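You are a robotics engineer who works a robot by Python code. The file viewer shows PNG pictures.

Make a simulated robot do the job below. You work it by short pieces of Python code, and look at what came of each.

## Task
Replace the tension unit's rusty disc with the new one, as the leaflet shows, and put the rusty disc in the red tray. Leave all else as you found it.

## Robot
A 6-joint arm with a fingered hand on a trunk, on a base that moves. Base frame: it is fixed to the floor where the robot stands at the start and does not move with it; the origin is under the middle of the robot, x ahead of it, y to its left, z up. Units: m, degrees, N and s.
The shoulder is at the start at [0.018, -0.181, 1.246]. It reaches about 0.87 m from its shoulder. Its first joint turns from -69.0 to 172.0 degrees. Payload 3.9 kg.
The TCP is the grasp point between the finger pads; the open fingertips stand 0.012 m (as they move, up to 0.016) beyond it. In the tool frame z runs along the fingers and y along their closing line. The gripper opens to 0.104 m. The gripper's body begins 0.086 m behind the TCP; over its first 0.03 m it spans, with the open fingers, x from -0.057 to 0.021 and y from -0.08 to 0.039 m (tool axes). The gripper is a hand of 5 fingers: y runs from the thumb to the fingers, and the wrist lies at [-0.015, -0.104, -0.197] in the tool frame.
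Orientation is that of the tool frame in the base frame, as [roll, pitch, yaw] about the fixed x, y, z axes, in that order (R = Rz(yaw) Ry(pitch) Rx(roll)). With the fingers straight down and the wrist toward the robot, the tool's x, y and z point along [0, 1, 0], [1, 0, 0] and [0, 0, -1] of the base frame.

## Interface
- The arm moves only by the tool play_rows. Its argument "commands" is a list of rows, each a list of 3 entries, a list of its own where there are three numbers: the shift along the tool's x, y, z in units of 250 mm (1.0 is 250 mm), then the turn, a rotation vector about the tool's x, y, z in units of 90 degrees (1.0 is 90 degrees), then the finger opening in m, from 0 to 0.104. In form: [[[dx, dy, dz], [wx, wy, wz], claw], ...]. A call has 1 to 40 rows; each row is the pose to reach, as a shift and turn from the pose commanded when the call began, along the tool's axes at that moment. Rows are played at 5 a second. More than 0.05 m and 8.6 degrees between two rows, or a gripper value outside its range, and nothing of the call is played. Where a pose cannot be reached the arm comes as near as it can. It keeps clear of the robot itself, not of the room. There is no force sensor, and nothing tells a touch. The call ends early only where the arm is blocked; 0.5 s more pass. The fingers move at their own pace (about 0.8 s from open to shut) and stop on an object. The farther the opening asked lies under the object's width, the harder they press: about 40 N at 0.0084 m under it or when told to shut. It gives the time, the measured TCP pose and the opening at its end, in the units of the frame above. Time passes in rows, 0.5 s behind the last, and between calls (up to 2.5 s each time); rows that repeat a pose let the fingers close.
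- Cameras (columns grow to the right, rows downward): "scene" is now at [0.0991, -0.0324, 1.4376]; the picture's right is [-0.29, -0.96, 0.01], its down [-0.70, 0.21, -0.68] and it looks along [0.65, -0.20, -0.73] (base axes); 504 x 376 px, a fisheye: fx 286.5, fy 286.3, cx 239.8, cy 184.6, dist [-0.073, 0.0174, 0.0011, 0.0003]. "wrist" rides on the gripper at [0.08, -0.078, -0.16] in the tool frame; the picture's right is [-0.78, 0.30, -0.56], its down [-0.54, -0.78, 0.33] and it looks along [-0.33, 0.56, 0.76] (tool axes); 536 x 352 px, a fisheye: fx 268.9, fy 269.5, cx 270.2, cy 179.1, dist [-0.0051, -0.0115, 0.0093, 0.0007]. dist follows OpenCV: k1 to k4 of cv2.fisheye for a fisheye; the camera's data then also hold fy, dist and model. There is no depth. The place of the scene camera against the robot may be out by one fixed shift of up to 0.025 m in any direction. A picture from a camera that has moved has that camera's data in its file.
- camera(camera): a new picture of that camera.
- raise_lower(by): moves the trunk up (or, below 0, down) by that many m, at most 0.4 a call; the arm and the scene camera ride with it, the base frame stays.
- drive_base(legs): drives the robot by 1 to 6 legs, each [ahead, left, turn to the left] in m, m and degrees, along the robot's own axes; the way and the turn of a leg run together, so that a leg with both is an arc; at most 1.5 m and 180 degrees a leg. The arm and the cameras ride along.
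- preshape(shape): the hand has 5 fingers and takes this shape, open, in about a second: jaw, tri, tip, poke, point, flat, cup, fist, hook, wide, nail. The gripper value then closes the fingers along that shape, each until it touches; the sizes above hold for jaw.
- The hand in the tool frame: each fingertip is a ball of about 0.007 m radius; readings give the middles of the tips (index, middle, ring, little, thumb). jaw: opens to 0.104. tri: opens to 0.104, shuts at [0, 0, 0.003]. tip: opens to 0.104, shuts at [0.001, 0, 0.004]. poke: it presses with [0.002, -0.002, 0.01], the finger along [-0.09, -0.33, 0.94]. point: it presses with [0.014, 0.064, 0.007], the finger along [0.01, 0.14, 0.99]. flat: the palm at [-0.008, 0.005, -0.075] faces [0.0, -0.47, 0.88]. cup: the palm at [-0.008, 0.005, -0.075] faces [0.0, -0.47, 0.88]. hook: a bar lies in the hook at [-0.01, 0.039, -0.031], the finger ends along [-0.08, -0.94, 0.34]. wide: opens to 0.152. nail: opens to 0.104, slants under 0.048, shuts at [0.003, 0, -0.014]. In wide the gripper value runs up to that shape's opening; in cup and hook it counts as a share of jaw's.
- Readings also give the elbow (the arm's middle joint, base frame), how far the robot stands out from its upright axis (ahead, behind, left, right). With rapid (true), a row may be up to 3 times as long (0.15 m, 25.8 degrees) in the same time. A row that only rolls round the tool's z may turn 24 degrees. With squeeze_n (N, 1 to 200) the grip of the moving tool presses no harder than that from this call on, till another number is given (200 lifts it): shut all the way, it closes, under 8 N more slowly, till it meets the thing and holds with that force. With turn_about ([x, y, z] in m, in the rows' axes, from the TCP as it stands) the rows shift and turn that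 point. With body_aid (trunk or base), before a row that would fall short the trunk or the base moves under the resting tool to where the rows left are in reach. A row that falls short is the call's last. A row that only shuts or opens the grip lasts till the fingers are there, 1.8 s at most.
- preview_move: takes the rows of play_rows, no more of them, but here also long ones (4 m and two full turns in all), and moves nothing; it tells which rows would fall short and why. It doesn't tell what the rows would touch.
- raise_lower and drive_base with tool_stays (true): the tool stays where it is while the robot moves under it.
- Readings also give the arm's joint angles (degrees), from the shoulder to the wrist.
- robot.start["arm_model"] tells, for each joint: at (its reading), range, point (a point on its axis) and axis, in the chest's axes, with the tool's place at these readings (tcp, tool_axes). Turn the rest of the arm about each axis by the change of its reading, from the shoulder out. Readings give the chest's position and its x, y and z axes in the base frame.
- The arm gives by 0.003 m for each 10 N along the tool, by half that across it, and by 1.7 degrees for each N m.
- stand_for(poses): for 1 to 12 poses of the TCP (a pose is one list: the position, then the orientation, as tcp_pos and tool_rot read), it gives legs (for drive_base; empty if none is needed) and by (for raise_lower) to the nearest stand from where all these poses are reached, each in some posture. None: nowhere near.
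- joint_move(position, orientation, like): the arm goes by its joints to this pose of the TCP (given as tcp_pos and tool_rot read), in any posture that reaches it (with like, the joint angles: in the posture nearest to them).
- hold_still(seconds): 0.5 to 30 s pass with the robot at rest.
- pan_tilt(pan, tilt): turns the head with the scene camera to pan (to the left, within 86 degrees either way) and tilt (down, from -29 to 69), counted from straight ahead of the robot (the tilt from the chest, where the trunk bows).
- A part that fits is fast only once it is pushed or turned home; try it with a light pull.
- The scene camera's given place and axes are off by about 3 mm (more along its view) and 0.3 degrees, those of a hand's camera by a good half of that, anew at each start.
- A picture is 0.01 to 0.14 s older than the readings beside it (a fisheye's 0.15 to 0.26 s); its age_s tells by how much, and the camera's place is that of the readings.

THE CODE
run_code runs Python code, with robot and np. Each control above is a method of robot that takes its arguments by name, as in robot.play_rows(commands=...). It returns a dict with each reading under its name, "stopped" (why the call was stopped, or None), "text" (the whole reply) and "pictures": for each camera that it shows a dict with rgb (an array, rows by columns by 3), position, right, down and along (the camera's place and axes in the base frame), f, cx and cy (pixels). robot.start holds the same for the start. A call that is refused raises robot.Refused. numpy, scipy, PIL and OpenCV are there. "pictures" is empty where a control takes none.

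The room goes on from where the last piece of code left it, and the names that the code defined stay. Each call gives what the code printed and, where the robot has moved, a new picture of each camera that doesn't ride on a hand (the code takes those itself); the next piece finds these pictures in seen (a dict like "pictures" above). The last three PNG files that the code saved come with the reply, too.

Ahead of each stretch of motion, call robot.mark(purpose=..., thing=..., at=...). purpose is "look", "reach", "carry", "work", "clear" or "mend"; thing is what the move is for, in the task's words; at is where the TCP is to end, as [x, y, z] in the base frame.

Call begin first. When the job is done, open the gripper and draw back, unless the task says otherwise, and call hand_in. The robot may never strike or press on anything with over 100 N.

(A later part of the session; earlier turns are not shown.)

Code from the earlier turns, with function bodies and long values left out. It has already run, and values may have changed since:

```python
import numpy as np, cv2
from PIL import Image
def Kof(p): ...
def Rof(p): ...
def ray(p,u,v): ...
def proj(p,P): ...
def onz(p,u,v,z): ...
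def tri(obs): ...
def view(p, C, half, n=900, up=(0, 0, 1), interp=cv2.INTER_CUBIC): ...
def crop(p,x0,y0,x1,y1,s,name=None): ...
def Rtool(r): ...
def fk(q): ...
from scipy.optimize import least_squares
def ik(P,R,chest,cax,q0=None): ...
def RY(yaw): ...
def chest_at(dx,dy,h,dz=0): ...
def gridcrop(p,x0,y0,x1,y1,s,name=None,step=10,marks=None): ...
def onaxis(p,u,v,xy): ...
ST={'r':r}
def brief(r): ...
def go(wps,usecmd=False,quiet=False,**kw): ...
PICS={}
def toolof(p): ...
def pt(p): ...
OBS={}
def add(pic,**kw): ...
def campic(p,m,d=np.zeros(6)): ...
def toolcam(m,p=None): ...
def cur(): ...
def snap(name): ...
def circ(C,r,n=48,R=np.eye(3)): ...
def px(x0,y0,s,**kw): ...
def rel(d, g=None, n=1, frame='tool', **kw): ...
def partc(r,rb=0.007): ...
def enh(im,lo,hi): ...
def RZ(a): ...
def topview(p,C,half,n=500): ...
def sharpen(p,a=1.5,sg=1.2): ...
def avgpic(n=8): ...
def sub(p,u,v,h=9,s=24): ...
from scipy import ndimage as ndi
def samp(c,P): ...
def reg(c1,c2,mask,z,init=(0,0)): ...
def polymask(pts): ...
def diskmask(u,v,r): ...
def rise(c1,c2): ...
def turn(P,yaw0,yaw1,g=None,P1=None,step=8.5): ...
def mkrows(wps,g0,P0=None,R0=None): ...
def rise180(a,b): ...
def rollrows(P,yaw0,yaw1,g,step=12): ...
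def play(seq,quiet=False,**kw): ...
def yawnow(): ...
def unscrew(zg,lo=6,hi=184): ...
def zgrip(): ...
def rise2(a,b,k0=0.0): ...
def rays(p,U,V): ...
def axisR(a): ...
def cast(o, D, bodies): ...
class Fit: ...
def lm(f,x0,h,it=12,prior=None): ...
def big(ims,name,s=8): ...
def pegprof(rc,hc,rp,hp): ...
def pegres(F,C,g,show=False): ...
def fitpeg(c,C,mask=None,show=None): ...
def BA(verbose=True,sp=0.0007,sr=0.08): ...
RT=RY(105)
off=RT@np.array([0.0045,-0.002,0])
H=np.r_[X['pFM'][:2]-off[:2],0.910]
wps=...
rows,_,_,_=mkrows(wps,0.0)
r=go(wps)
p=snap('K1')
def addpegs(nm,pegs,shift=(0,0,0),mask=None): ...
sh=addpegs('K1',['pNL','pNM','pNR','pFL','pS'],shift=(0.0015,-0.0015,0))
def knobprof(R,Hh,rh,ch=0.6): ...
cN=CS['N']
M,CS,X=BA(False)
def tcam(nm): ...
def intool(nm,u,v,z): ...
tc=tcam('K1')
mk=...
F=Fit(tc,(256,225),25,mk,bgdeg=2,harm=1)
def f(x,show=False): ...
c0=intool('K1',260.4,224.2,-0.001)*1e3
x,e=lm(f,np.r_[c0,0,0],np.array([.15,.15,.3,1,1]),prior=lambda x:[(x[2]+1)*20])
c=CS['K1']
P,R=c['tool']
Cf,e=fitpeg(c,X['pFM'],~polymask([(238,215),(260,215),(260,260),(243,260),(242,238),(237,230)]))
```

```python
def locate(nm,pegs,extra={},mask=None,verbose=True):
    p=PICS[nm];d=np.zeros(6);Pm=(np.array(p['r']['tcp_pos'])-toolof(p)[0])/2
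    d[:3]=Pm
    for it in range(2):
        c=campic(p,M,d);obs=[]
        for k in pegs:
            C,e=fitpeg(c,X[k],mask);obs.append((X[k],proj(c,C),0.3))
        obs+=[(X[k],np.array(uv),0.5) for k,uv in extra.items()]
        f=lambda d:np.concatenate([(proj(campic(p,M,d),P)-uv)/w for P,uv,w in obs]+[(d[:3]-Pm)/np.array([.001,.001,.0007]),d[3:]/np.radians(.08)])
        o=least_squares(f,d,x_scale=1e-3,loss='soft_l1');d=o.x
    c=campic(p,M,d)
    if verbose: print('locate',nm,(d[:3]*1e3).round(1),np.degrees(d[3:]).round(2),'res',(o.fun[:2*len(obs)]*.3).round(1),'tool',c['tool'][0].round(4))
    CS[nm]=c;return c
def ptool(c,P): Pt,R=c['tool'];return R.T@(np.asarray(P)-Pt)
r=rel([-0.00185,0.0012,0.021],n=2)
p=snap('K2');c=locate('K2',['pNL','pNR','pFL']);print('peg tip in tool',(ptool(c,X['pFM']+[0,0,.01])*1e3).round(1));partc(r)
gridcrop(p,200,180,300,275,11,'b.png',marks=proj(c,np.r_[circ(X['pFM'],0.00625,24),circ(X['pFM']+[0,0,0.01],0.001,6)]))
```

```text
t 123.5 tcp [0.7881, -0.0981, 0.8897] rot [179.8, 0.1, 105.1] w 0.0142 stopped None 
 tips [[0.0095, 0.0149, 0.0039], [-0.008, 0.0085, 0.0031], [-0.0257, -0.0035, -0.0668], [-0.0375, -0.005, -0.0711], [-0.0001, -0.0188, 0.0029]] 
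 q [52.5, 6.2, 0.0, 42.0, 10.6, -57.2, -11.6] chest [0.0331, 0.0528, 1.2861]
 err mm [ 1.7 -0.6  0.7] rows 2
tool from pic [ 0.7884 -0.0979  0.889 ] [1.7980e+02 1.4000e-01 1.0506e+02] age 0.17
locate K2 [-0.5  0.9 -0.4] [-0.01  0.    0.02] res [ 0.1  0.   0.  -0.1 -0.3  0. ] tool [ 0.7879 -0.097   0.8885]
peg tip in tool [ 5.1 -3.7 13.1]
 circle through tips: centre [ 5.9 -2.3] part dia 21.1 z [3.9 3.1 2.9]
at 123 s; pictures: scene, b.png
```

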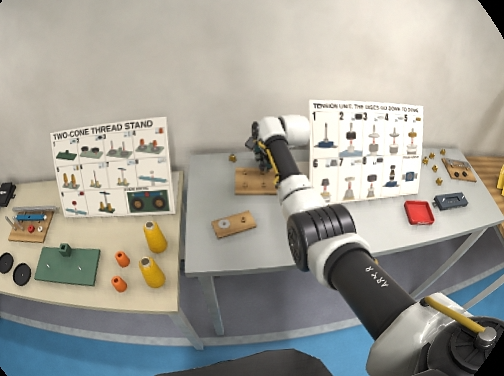

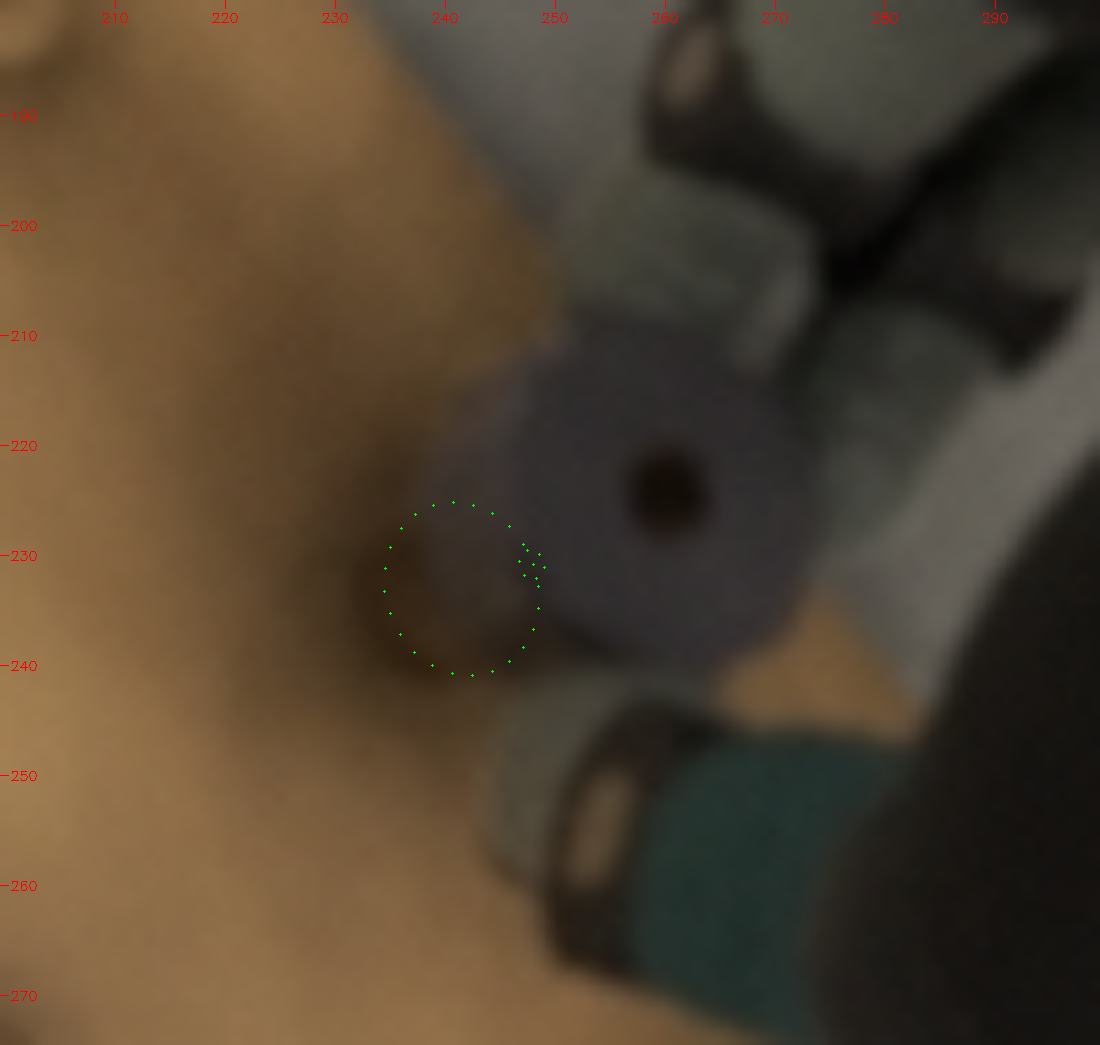

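```python
r=rel([0.0006,-0.002,0.003],n=1)
p=snap('K3');c=locate('K3',['pNL','pNR','pFL']);print('peg tip in tool',(ptool(c,X['pFM']+[0,0,.01])*1e3).round(1));partc(r)
```

```text
t 124.7 tcp [0.7851, -0.097, 0.8873] rot [179.8, 0.0, 105.0] w 0.0142 stopped None 
 tips [[0.0089, 0.0133, 0.0045], [-0.008, 0.0085, 0.0031], [-0.0257, -0.0035, -0.0668], [-0.0375, -0.005, -0.0711], [-0.0001, -0.0188, 0.0029]] 
 q [51.5, 6.2, 0.0, 43.4, 10.6, -57.7, -11.3] chest [0.0332, 0.0528, 1.2861]
 err mm [0.8 0.4 1.3] rows 1
tool from pic [ 0.7852 -0.0975  0.8862] [1.7991e+02 7.0000e-02 1.0499e+02] age 0.173
locate K3 [ 0.1  1.2 -0.1] [-0.01  0.    0.02] res [ 0.2 -0.   0.  -0.1 -0.6  0.1] tool [ 0.7853 -0.0963  0.8861]
peg tip in tool [ 3.7 -1.3 10.8]
 circle through tips: centre [ 4.3 -2.7] part dia 19.3 z [4.5 3.1 2.9]
at 125 s; pictures: scene
```

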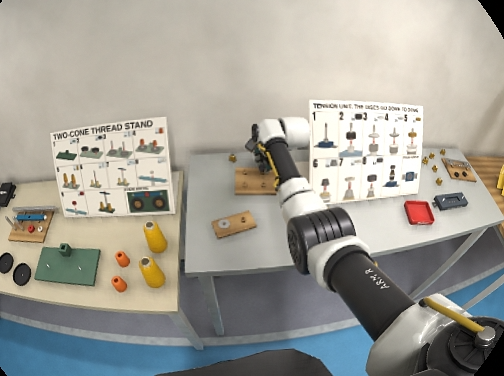

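```python
r=rel([-0.0005,-0.0002,0.0115],n=3)
p=snap('K4');c=locate('K4',['pNL','pNR','pFL']);print('peg tip in tool',(ptool(c,X['pFM']+[0,0,.01])*1e3).round(1));partc(r)
Image.fromarray(np.hstack([enh(gridcrop(PICS[k],215,190,295,270,9),0,130) for k in ('K3','K4')])).save('a.png')
```

```text
t 125.8 tcp [0.785, -0.0965, 0.8768] rot [179.7, 0.0, 105.0] w 0.0143 stopped None 
 tips [[0.0089, 0.0133, 0.0045], [-0.008, 0.0085, 0.0031], [-0.0257, -0.0035, -0.0668], [-0.0375, -0.005, -0.0711], [-0.0001, -0.0188, 0.0029]] 
 q [51.9, 6.1, 0.0, 40.5, 10.8, -55.1, -11.9] chest [0.0321, 0.0535, 1.286]
 err mm [0.7 1.4 2.3] rows 3
tool from pic [ 0.7855 -0.097   0.8755] [1.7977e+02 7.0000e-02 1.0508e+02] age 0.175
locate K4 [-0.2  0.6  0.5] [-0.01 -0.01  0.06] res [-0.7  1.2  0.1 -0.9  0.2 -0.1] tool [ 0.7853 -0.0965  0.876 ]
peg tip in tool [ 3.8 -1.2  0.7]
 circle through tips: centre [ 4.3 -2.7] part dia 19.3 z [4.5 3.1 2.9]
at 126 s; pictures: scene, a.png
```

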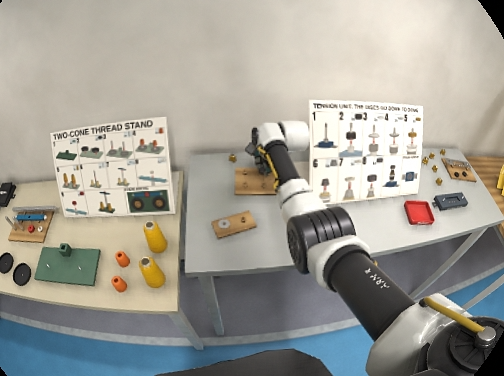

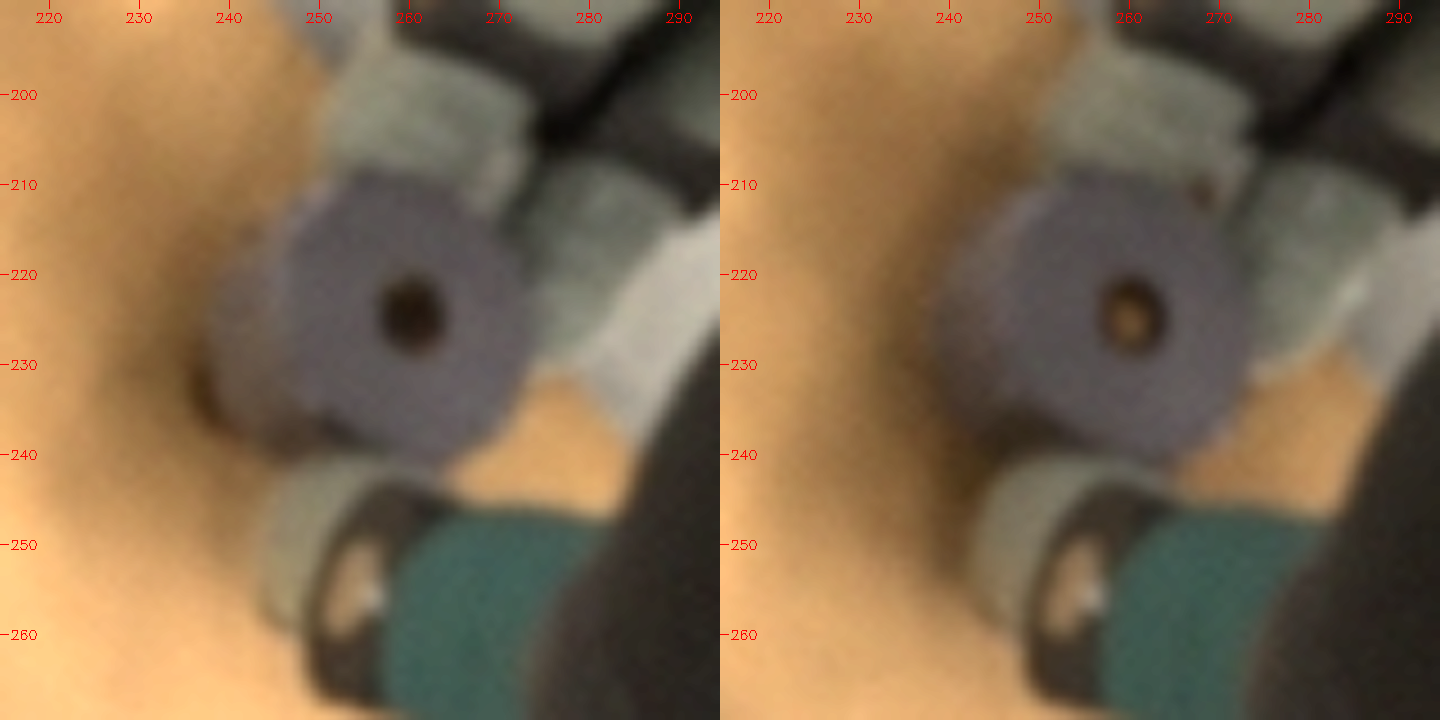

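```python
PARK={'knob':'pFM'}
robot.mark(purpose='clear',thing='knob of the tension unit',at=[0.785,-0.096,0.91])
P0=ST['P'].copy()
r=go([(P0,None,0.036,0.01),(P0+[0,0,0.012],None,None,0.012),(P0+[-0.006,-0.002,0.032],None,None,0.025)],usecmd=True,quiet=True)
snap('K5')
POST=np.array([0.5843,-0.1739])
robot.mark(purpose='reach',thing='washer of the tension unit',at=[0.584,-0.174,0.928])
r=go([([0.73,-0.11,0.945],RT,None,0.035),([0.64,-0.15,0.968],RT,None,0.04),([0.592,-0.171,0.966],RT,None,0.03),([*POST,0.960],RT,0.034,0.02),([*POST,0.952],RT,0.034,0.02)])
p=snap('Wa');gridcrop(p,180,185,300,290,10,'a.png');gridcrop(PICS['K5'],190,185,300,290,6,'b.png')
```

```text
err mm [ 0.7 -2.1  0.9] rows 3
tool from pic [ 0.7776 -0.1004  0.9068] [1.7981e+02 8.0000e-02 1.0494e+02] age 0.195
t 130.8 tcp [0.5872, -0.1733, 0.9523] rot [-179.7, -0.1, 105.0] w 0.0343 stopped None 
 tips [[0.0079, 0.0245, 0.0042], [-0.0076, 0.0244, 0.0048], [-0.025, -0.0067, -0.0549], [-0.0369, -0.0078, -0.0622], [-0.0007, -0.0247, 0.0031]] 
 q [13.1, 25.7, 0.0, 114.1, 26.2, -87.1, 6.0] chest [0.0298, 0.0529, 1.2853]
 err mm [2.9 0.6 0.3] rows 9
tool from pic [ 0.5855 -0.1734  0.9518] [-1.7968e+02  5.0000e-02  1.0498e+02] age 0.185
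at 131 s; pictures: scene, a.png, b.png
```

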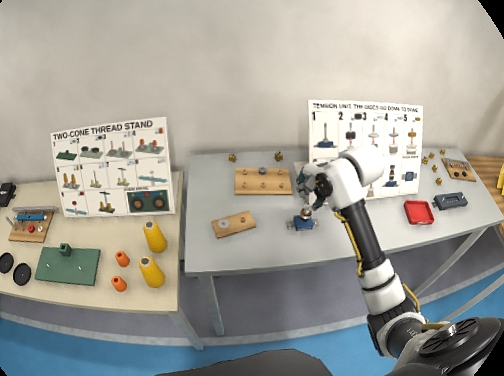

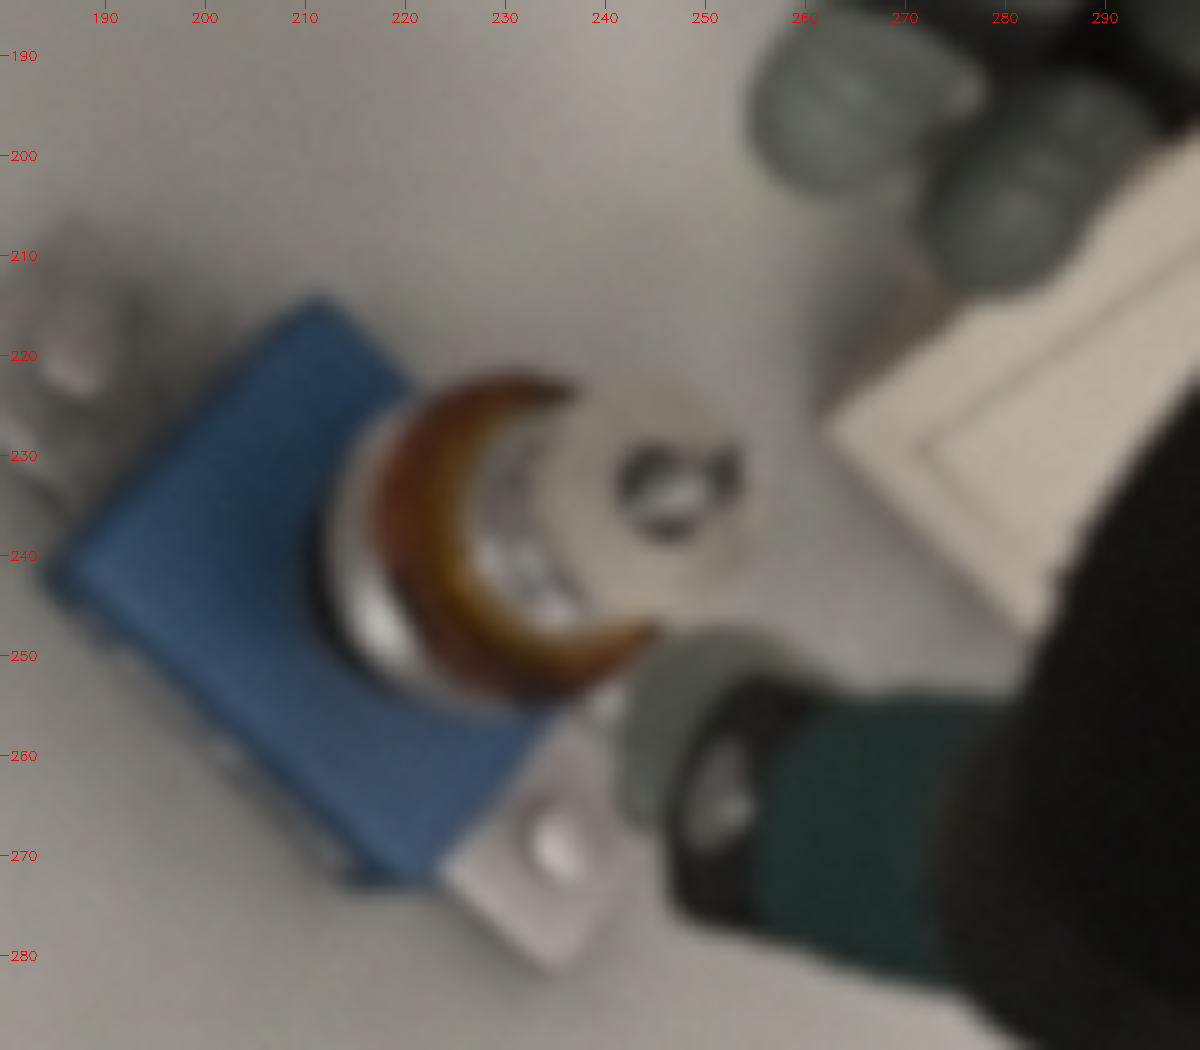

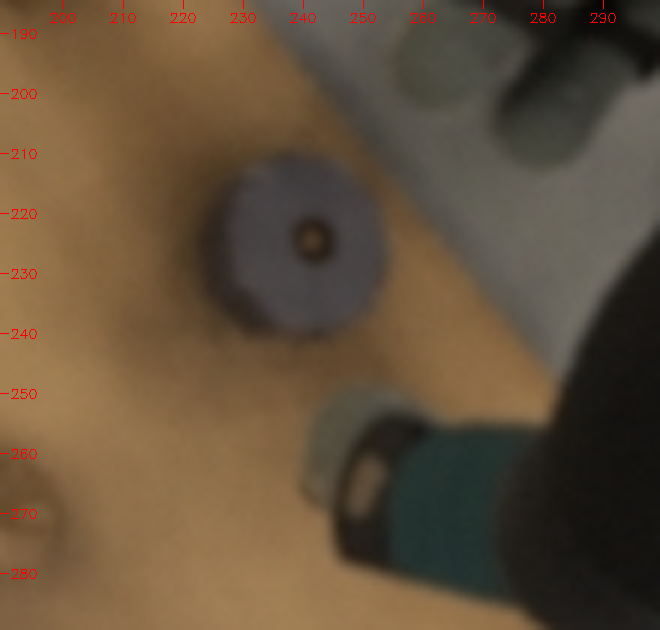

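```python
def side(c,C,half=0.045,n=900,lo=10,hi=210):
    C=np.asarray(C,float);a=(C-c['position']);a[2]=0;a/=np.linalg.norm(a);rr=np.cross(a,[0,0,1.])
    g=np.linspace(-half,half,n);U,V=np.meshgrid(g[n//5:-n//5],g)
    P=C+U[...,None]*rr-V[...,None]*np.array([0,0,1.]);uv=proj(c,P).astype(np.float32)
    im=enh(cv2.remap(sharpen(c,1.0)['rgb'],uv[...,0],uv[...,1],cv2.INTER_LANCZOS4),lo,hi).copy()
    for z in np.arange(0.86,0.95,0.005):
        y=int((C[2]-z+half)/(2*half)*n);cv2.line(im,(0,y),(25,y),(255,0,0),1);cv2.putText(im,'%.0f'%(z*1e3),(28,y+5),0,.45,(255,0,0),1);cv2.circle(im,(im.shape[1]//2,y),2,(0,255,0),-1)
    d=C-c['position'];print('elev',np.degrees(np.arctan2(-d[2],np.hypot(d[0],d[1]))).round(1));return im
add('Wa',**px(180,185,10,bl=(322,292),fbr=(342,886),fbl=(42,578),rs=(555,843),leaf=(822,428)))
CS['Wa']=locate('Wa',['pS','pNL','pNM','pFL'],{k:OBS[k]['Wa'] for k in('bl','fbr','fbl','rs','leaf')})
Image.fromarray(np.hstack([side(CS[k],[*POST,0.905]) for k in('W0','W1','Wa')])).save('a.png')
```

```text
locate Wa [ 0.5 -0.4  0.5] [-0.01 -0.02  0.01] res [-0.3  0.2  0.1  0.1  0.1 -0.3  0.1  0.  -0.1 -0.1  0.6  0.1 -0.3  0.1
  0.1 -0.1 -0.1 -0.1] tool [ 0.586  -0.1739  0.9523]
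elev 33.6
elev 38.7
elev 62.2
at 131 s; pictures: a.png
```

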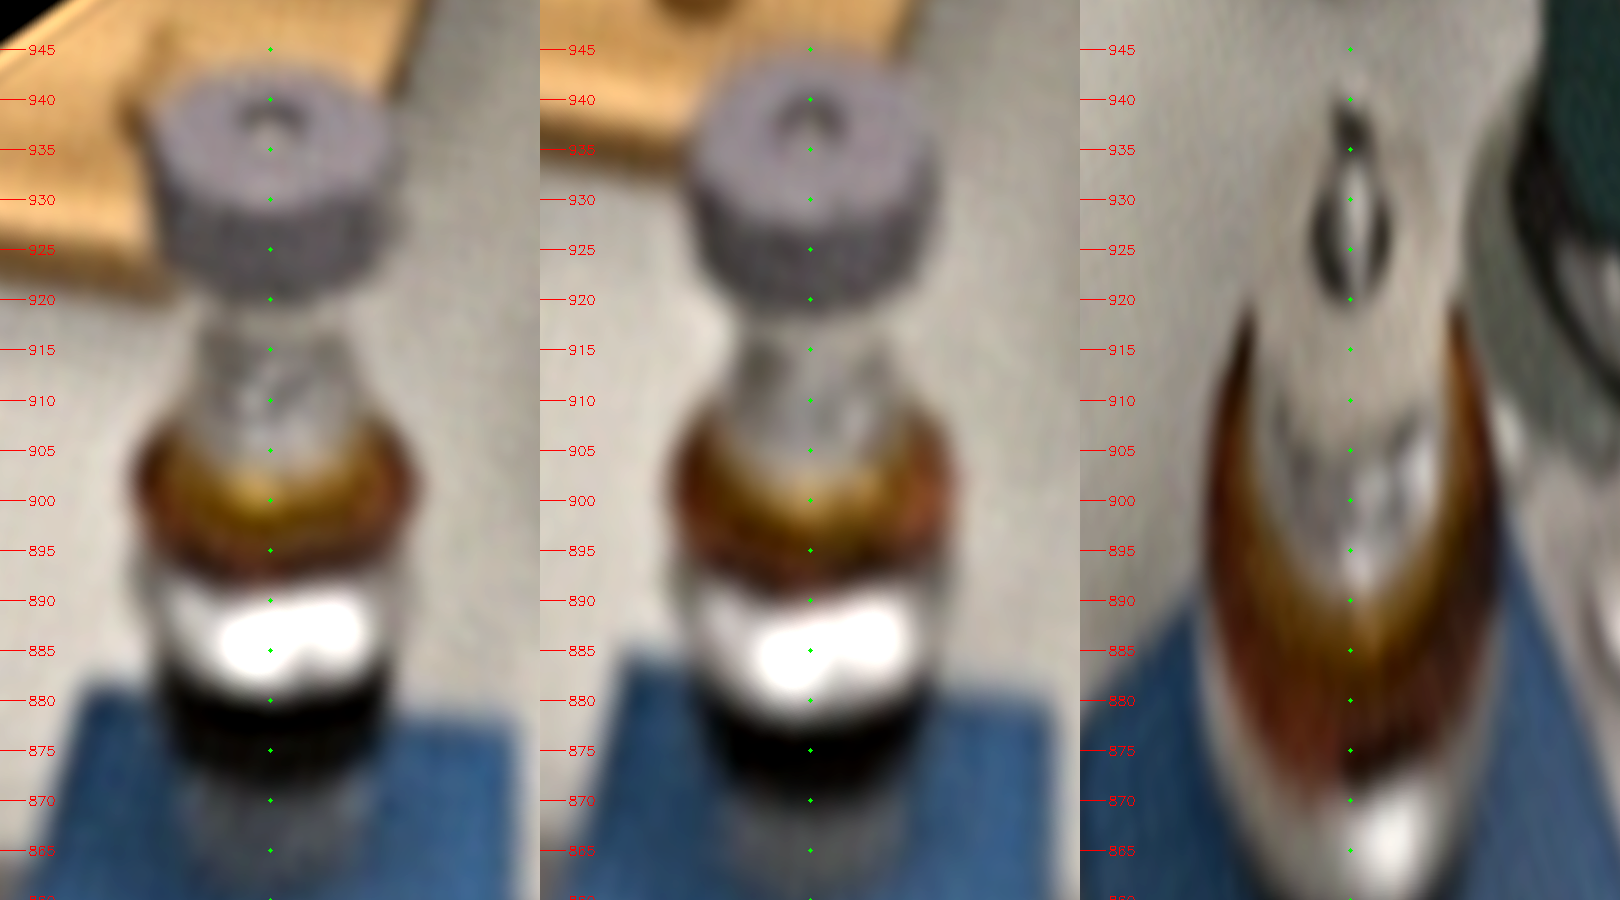

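```python
def mm(pr): return [(r*1e-3,z*1e-3) for r,z in pr]
G=dict(zl=890.,hd=6.,rim=1.5,Rd=14.1,hf=6.,Rf=11.,Rs0=9.6,Rs1=7.,hs=15.5,hw=3.,Rw=10.,Rb=12.,ztip=936.5)
def stack(g,xy,upto=9,knob=None):
    C=np.r_[xy,0];up=(0,0,1);z0=g['zl'];z1=z0+g['hd'];z2=z1+g['hd'];z3=z2+g['hf'];z4=z3+g['hs'];z5=z4+g['hw'];Rd=g['Rd'];rim=g['rim'];hd=g['hd']
    B=[(C,up,mm([(g['Rb'],z0-12),(g['Rb'],z0)])),(C,up,mm([(Rd,z0),(Rd,z0+rim),(Rd*.72,z0+rim+(hd-rim)*.6),(5,z1),(2.5,z1)]))]
    if upto>=4: B+=[(C,up,mm([(5,z1),(Rd*.72,z2-rim-(hd-rim)*.6),(Rd,z2-rim),(Rd,z2),(3.2,z2),(3.2,z1)]))]
    if upto>=5: B+=[(C,up,mm([(g['Rf'],z2),(g['Rf'],z3),(3.2,z3),(3.2,z2)]))]
    if upto>=6: B+=[(C,up,mm([(g['Rs0'],z3),(g['Rs1'],z4),(3.2,z4),(3.2,z3)]))]
    if upto>=7: B+=[(C,up,mm([(g['Rw'],z4),(g['Rw'],z5),(3.2,z5),(3.2,z4)]))]
    B+=[(C,up,mm([(2.5,z1),(2.5,g['ztip']-12),(2.5,g['ztip']-1),(1.6,g['ztip']),(0,g['ztip'])]))]
    if knob is not None: B+=[(np.r_[xy,knob],up,knobprof(12,knob*1e3-z5 if knob<0.9372 else 10,3))]
    return B
def stackmask(c,xy,pad=2.0,zs=(0.892,0.902),extra=()):
    pts=[proj(c,circ([*xy,z],0.0142)) for z in zs]+[proj(c,circ([*xy,z],r)) for z,r in extra]
    m=np.zeros((352,536),np.uint8);cv2.fillConvexPoly(m,cv2.convexHull(np.int32(np.vstack(pts).round())),1)
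    return ndi.binary_dilation(m>0,iterations=int(pad))
thumb=polymask([(238,262),(243,248),(252,245),(300,245),(300,300),(238,300)])
views=[('W0',0.9367,None),('W1',0.9367,None),('Wa',None,~thumb)]
FF=[]
for k,kn,mk in views:
    c=CS[k];m=stackmask(c,POST,2,extra=[(0.927,0.011)]+([(0.927,0.012)] if kn else [(0.937,0.004)]))
    if mk is not None: m&=mk
    FF.append((Fit(c,proj(c,[*POST,0.908]),30,m,ss=3,bgdeg=2,harm=2),kn))
keys=['zl','hd','Rd','hf','Rf','Rs0','Rs1','hs','hw','Rw'];x0=np.array([G[k] for k in keys]+[0,0])
def f(x,show=False):
    g=dict(G,**dict(zip(keys,x)));o=[F.res(stack(g,POST+x[-2:]*1e-3,7,kn),show) for F,kn in FF];return o if show else np.concatenate(o)
import time;t0=time.time()
x,e=lm(f,x0,0.2,6,prior=lambda x:(x-x0)*15);print(dict(zip(keys,x.round(1))),x[-2:].round(1),e,time.time()-t0)
g=dict(G,**dict(zip(keys,x)));print(np.cumsum([g['zl'],g['hd'],g['hd'],g['hf'],g['hs'],g['hw']]).round(1))
big(f(x,True),'a.png',6)
```

```text
{'zl': np.float64(890.5), 'hd': np.float64(5.8), 'Rd': np.float64(14.3), 'hf': np.float64(6.2), 'Rf': np.float64(11.2), 'Rs0': np.float64(9.5), 'Rs1': np.float64(4.8), 'hs': np.float64(14.8), 'hw': np.float64(2.5), 'Rw': np.float64(10.4)} [ 0.3 -0.3] 6.7 54.00352168083191
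[890.5 896.3 902.1 908.3 923.1 925.5]
at 131 s; pictures: a.png
```

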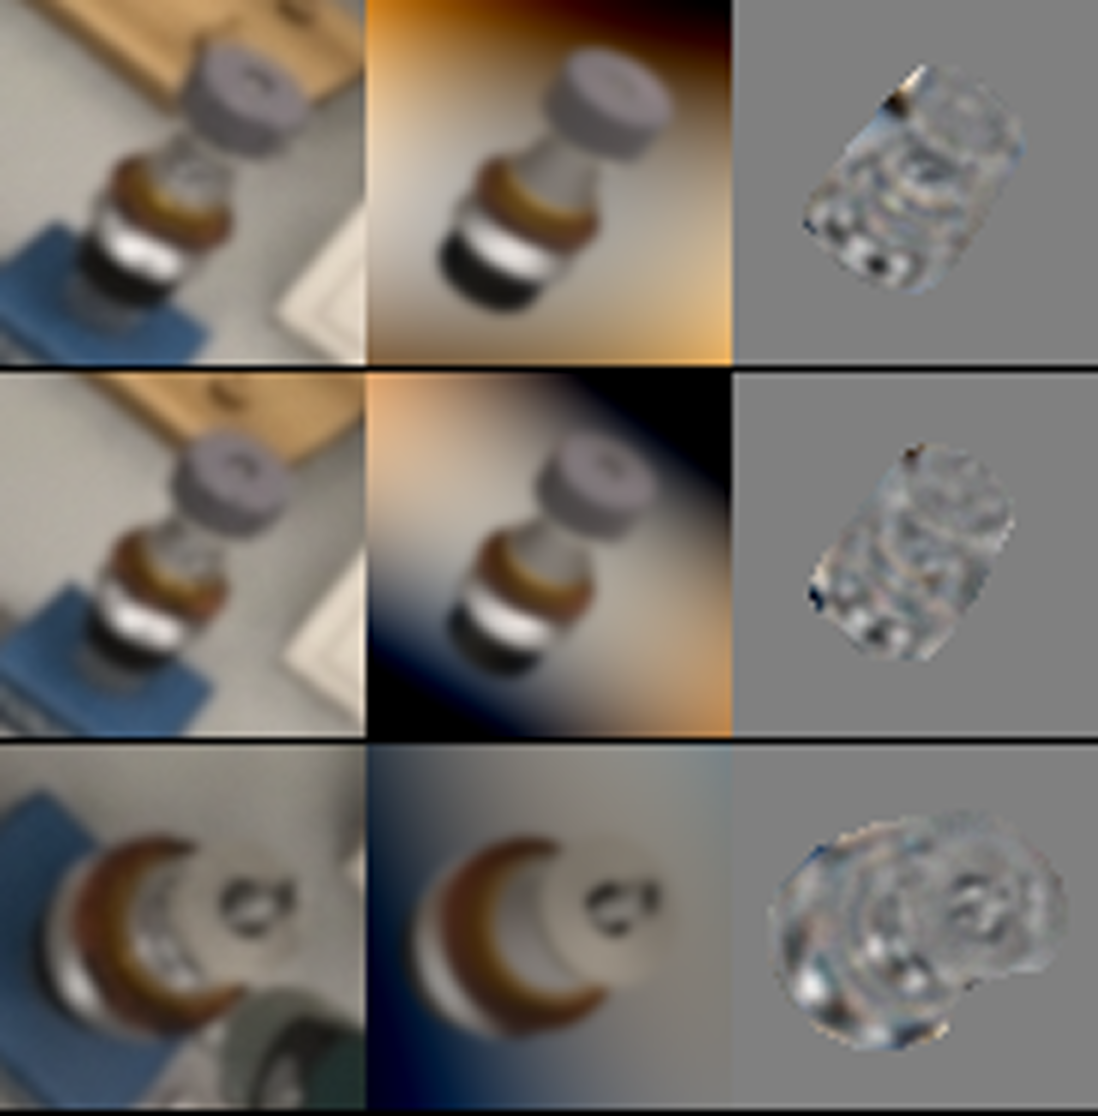

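```python
G.update(zl=890.5,hd=5.8,Rd=14.2,hf=6.2,Rf=11.1,Rs0=9.5,Rs1=6.,hs=15.2,hw=2.7,Rw=10.2)
POST=np.array([0.5846,-0.1742]);GOFF=np.array([-0.0006,0.0012])
def moveto(c,Pw,tt,g=None,n=2,**kw):
    # shift so that the world point Pw comes to the tool point tt
    d=ptool(c,Pw)-np.array(tt);print('shift',(d*1e3).round(1));return rel(d,g,n,**kw)
def postfit(nm,upto,mask=None,show=None,c=None,ex=None):
    c=c or CS[nm];ex=ex or {7:[(0.927,0.011)],6:[(0.924,0.007)],5:[(0.909,0.011)],4:[],3:[]}[upto]
    m=stackmask(c,POST,2,zs=(0.892,0.902) if upto>3 else (0.892,),extra=ex)|diskmask(*proj(c,[*POST,0.936]),4)|diskmask(*proj(c,[*POST,0.928]),4)
    if mask is not None: m&=mask
    F=Fit(c,proj(c,[*POST,0.91]),32,m,ss=3,bgdeg=2,harm=2)
    f=lambda x,sh=False:F.res(stack(G,POST+x*1e-3,upto),sh)
    x,e=lm(f,[0,0],0.2,6);print('post offset',x.round(1),e)
    if show: big([f(x,True)],show,7)
    return POST+x*1e-3
def handmask(r,nm):
    tc=tcam(nm);t=np.array(r['fingertips']);m=np.zeros((352,536),bool)
    for i in(0,1):
        u,v=proj(tc,t[i]);m|=diskmask(u,v,11.5)|diskmask(u+8,v-7,11)
    u,v=proj(tc,t[4]);m|=diskmask(u,v,13)|polymask([(u,v-12),(u+60,v-12),(u+60,v+30),(u,v+30)]);return ~m
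r=moveto(CS['Wa'],[*POST,0.925],[*GOFF,0.0037],g=0.032)
p=snap('Wb');c=locate('Wb',['pS','pNL','pNM','pFL'])
xy=postfit('Wb',7,handmask(r,'Wb'),'b.png');print('washer in tool',(ptool(c,[*xy,0.925])*1e3).round(1))
gridcrop(p,200,180,300,275,10,'a.png',marks=proj(c,circ([*xy,0.9262],0.0102,24)))
```

```text
shift [ 0.7 -2.5 23.6]
t 131.6 tcp [0.5843, -0.1729, 0.9288] rot [-179.7, -0.1, 105.0] w 0.0325 stopped None 
 tips [[0.0094, 0.0229, 0.0044], [-0.009, 0.0242, 0.0036], [-0.026, -0.008, -0.0553], [-0.0356, -0.0079, -0.0618], [0.0001, -0.0244, 0.0028]] 
 q [10.9, 24.5, 0.0, 112.4, 24.8, -83.6, 4.7] chest [0.0298, 0.0531, 1.2853]
 err mm [2.6 1.  0.4] rows 2
tool from pic [ 0.5831 -0.172   0.929 ] [-1.7987e+02 -8.0000e-02  1.0511e+02] age 0.17
locate Wb [ 0.7 -1.5  0.2] [ 0.   -0.01 -0.03] res [-0.1 -0.   0.1 -0.1  0.  -0.   0.1  0.2] tool [ 0.5838 -0.1735  0.9292]
post offset [-0.4 -0.2] 8.8
washer in tool [-1.   0.1  4.2]
at 132 s; pictures: scene, b.png, a.png
```

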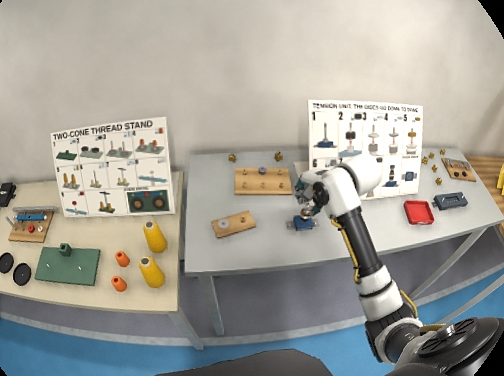

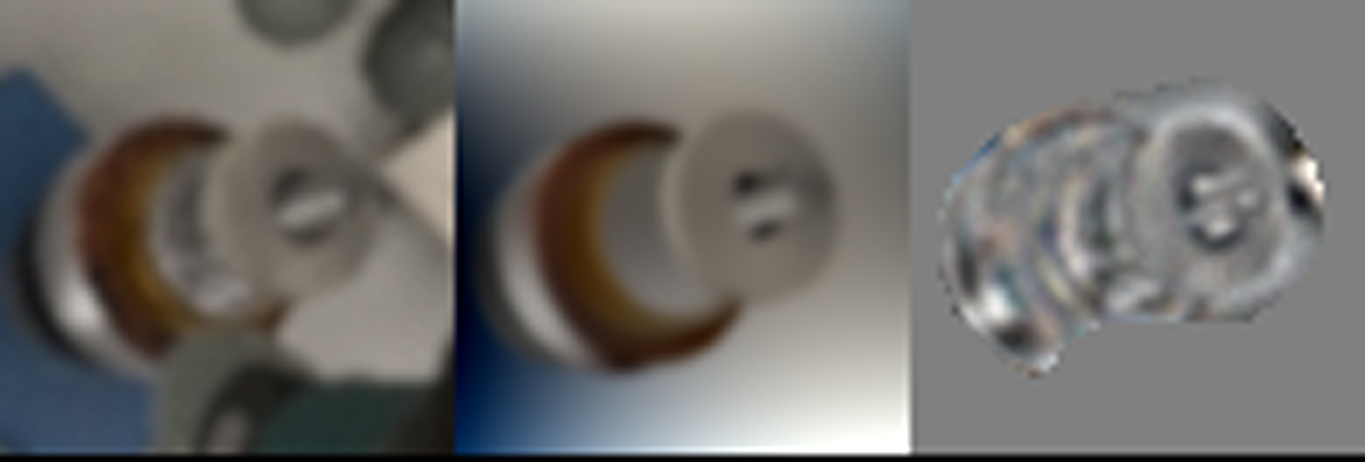

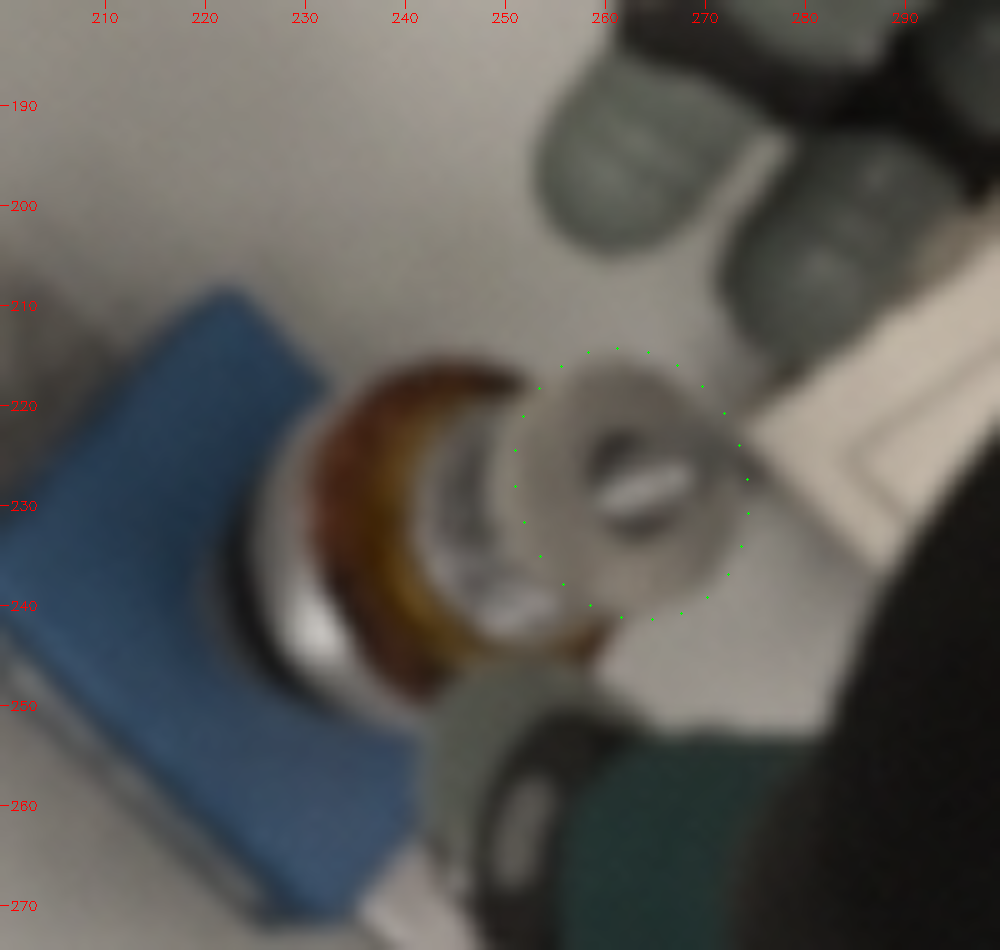

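```python
P1=ST['P']+ST['R']@np.array([-0.0003,-0.0006,0.0008])
r=go([(P1,None,0.026,0.01),(P1,None,0.0,0.01)],usecmd=True,squeeze_n=6);partc(r)
p=snap('Wc');gridcrop(p,200,180,300,275,10,'a.png')
```

```text
t 133.2 tcp [0.5839, -0.1732, 0.9282] rot [-179.7, -0.1, 105.0] w 0.0107 stopped None 
 tips [[0.0086, 0.0116, 0.0039], [-0.0077, 0.0124, 0.0035], [-0.0259, -0.0067, -0.0575], [-0.0364, -0.0079, -0.0629], [0.0001, -0.0144, 0.0027]] 
 q [10.7, 24.7, 0.0, 112.4, 25.0, -83.5, 4.8] chest [0.0298, 0.053, 1.2853]
 err mm [2.7 1.1 0.6] rows 2
 circle through tips: centre [-0.1  0.1] part dia 14.9 z [3.9 3.5 2.7]
tool from pic [ 0.5844 -0.1735  0.9287] [-179.79   -0.    105.04] age 0.19
at 133 s; pictures: scene, a.png
```

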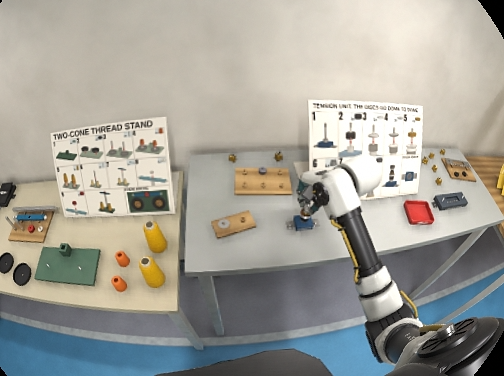

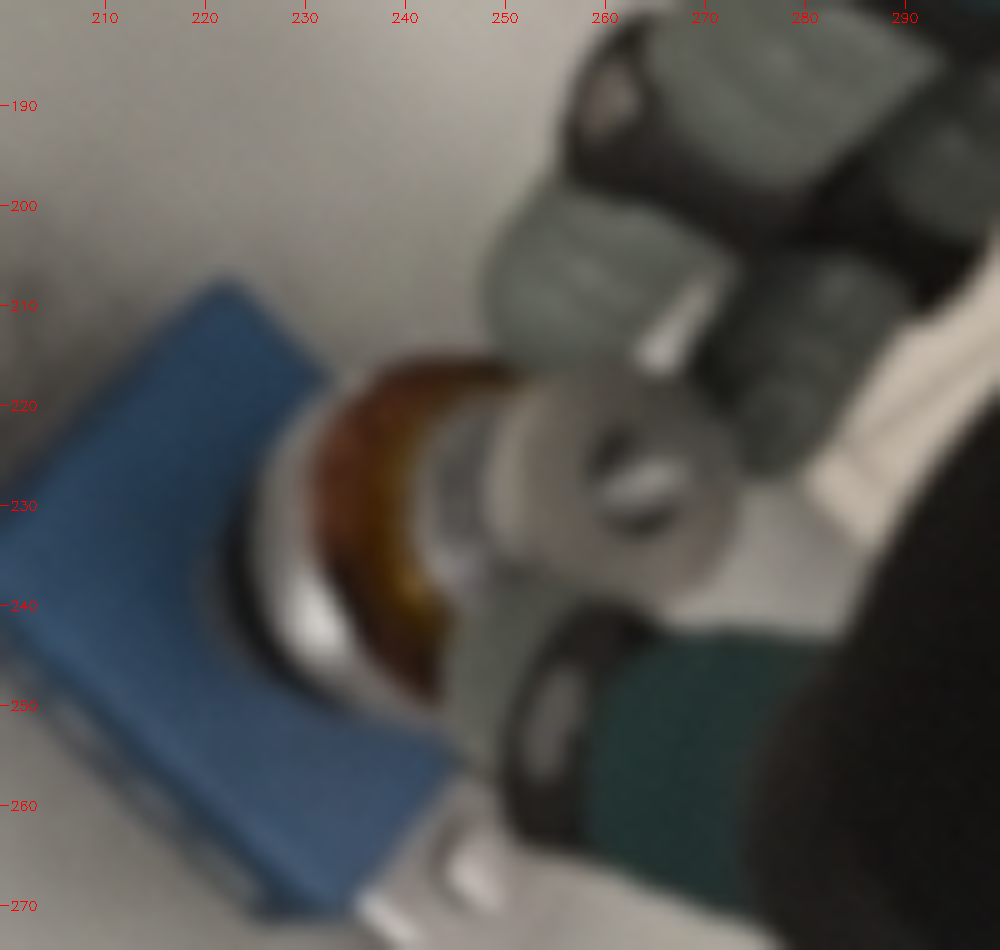

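```python
robot.mark(purpose='carry',thing='washer of the tension unit',at=[0.789,-0.039,0.872])
r=rel([0,0,0.028],n=4,frame='base');partc(r)
p=snap('Wd');gridcrop(p,200,180,300,275,10,'a.png')
```

```text
t 134.5 tcp [0.582, -0.1741, 0.9566] rot [-179.8, 0.0, 105.0] w 0.0047 stopped None 
 tips [[0.0102, 0.0085, 0.0054], [-0.0082, 0.0091, 0.0047], [-0.024, -0.005, -0.0633], [-0.0359, -0.0065, -0.069], [0.0001, -0.0124, 0.0031]] 
 q [12.7, 26.5, 0.0, 115.1, 26.8, -87.5, 6.7] chest [0.0299, 0.053, 1.2853]
 err mm [0.8 0.2 1. ] rows 4
 circle through tips: centre [0.7 0.2] part dia 11.2 z [5.4 4.7 3.1]
tool from pic [ 0.5837 -0.1755  0.9554] [-1.7974e+02 -5.0000e-02  1.0497e+02] age 0.176
at 135 s; pictures: scene, a.png
```

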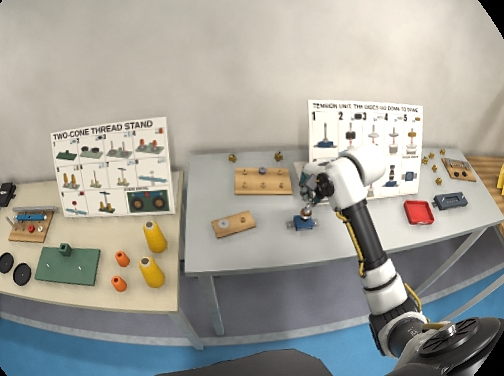

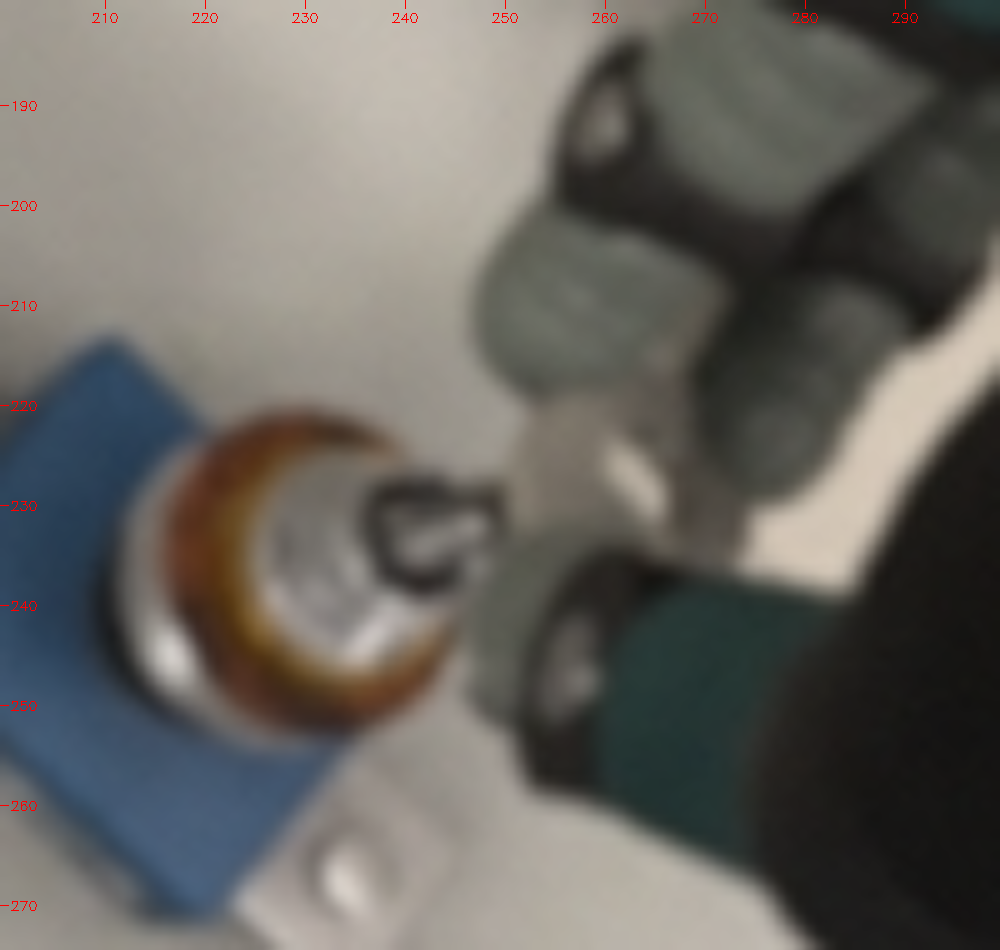

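```python
p=avgpic(6);pt(p);tc=toolcam(M,p);t=np.array(ST['r']['fingertips'])[[0,1,4]]
im=enh(gridcrop(sharpen(p,1.0),235,195,295,260,16,marks=proj(tc,t),step=5),20,160);Image.fromarray(im).save('a.png')
sc=robot.camera(camera='scene')['pictures']['scene'];crop(sc,285,165,335,235,14,'b.png')
```

```text
[0. 0. 0.]
tool from pic [ 0.5837 -0.1755  0.9554] [-1.7974e+02 -5.0000e-02  1.0497e+02] age 0.176
at 135 s; pictures: a.png, b.png
```

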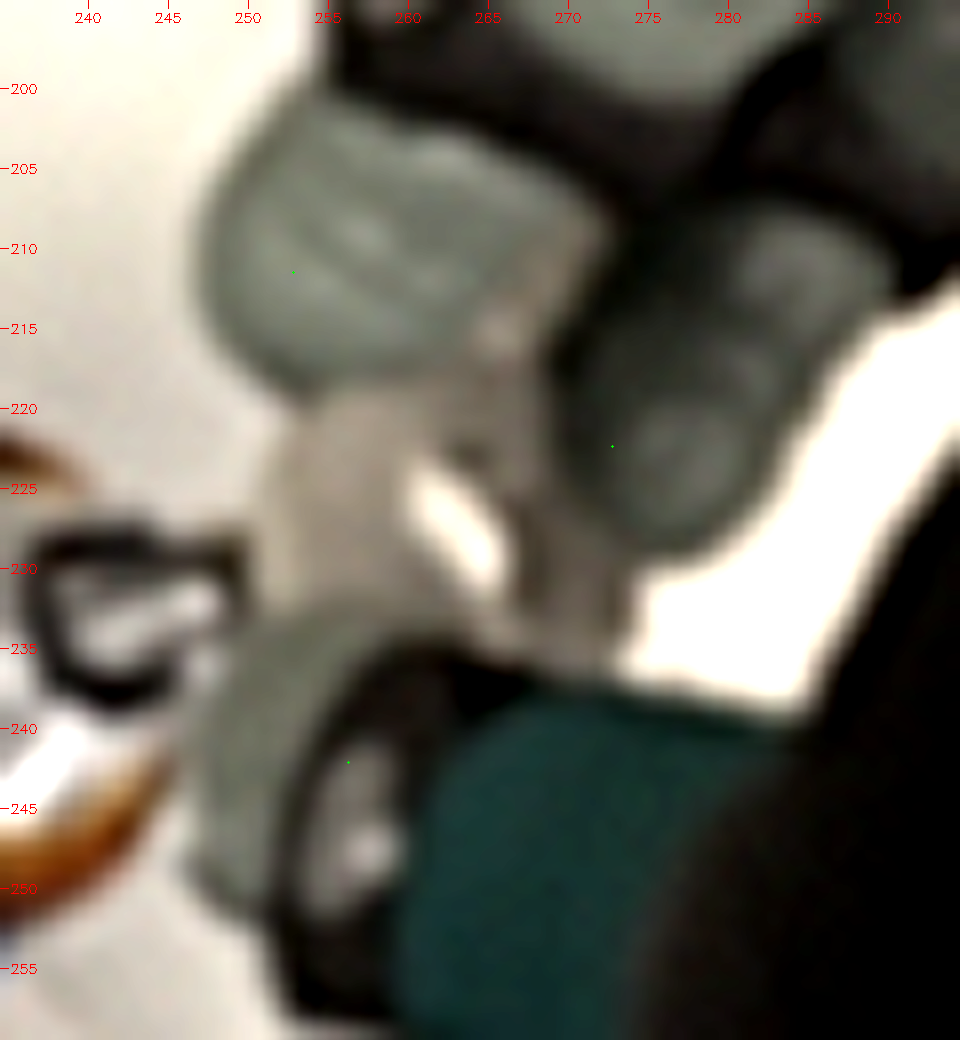

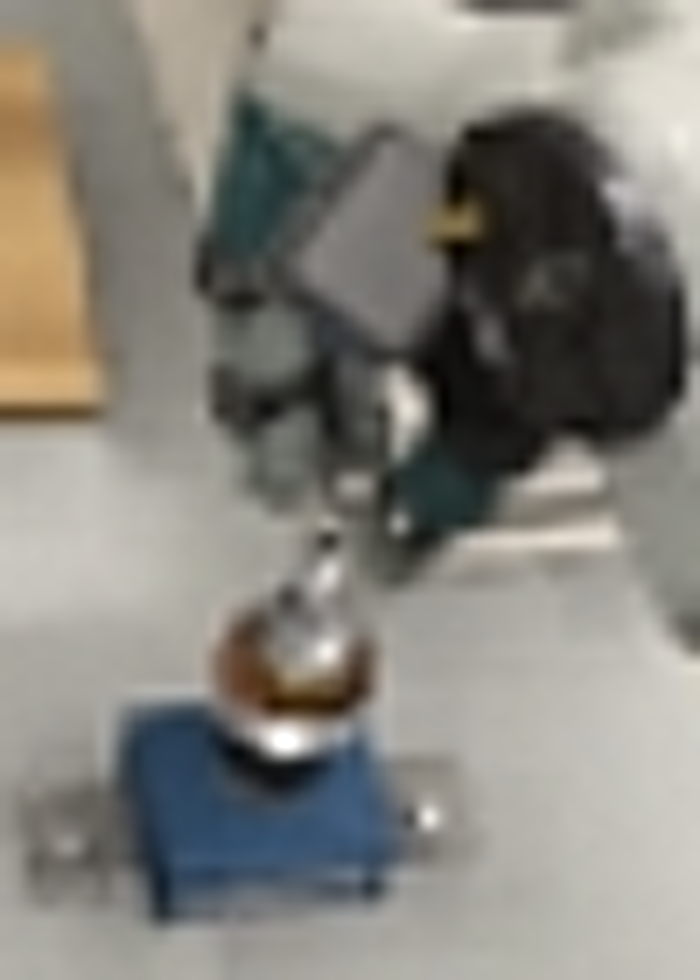

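```python
def ringprof(R,Hh,rh): return mm([(rh,-Hh/2),(rh,Hh/2),(R,Hh/2),(R,-Hh/2),(rh,-Hh/2)])
def axv(a,b): return np.array([np.tan(np.radians(a)),np.tan(np.radians(b)),-1.])
def ringpts(C,ax,R,Hh,rh,n=40):
    A=axisR(ax);u=A[:,2]
    return np.vstack([circ(C+u*Hh/2e3,R*1e-3,n,A),circ(C-u*Hh/2e3,R*1e-3,n,A),circ(C+u*Hh/2e3,rh*1e-3,n//2,A),circ(C-u*Hh/2e3,rh*1e-3,n//2,A)])
ims=[]
for a,b in((0,0),(0,15),(0,30),(-10,20),(-15,30),(0,40)):
    C=onz(tc,263.2,227.3,0.003);ims.append(enh(gridcrop(p,243,207,283,247,12,marks=proj(tc,ringpts(C,axv(a,b),9.3,3,3.3)),step=50),20,190));cv2.putText(ims[-1],str((a,b)),(10,30),0,1,(255,0,0),2)
print(C*1e3)
Image.fromarray(np.vstack([np.hstack(ims[:3]),np.hstack(ims[3:])])).save('a.png')
```

```text
[-1.08026887  0.55636232  3.        ]
at 135 s; pictures: a.png
```

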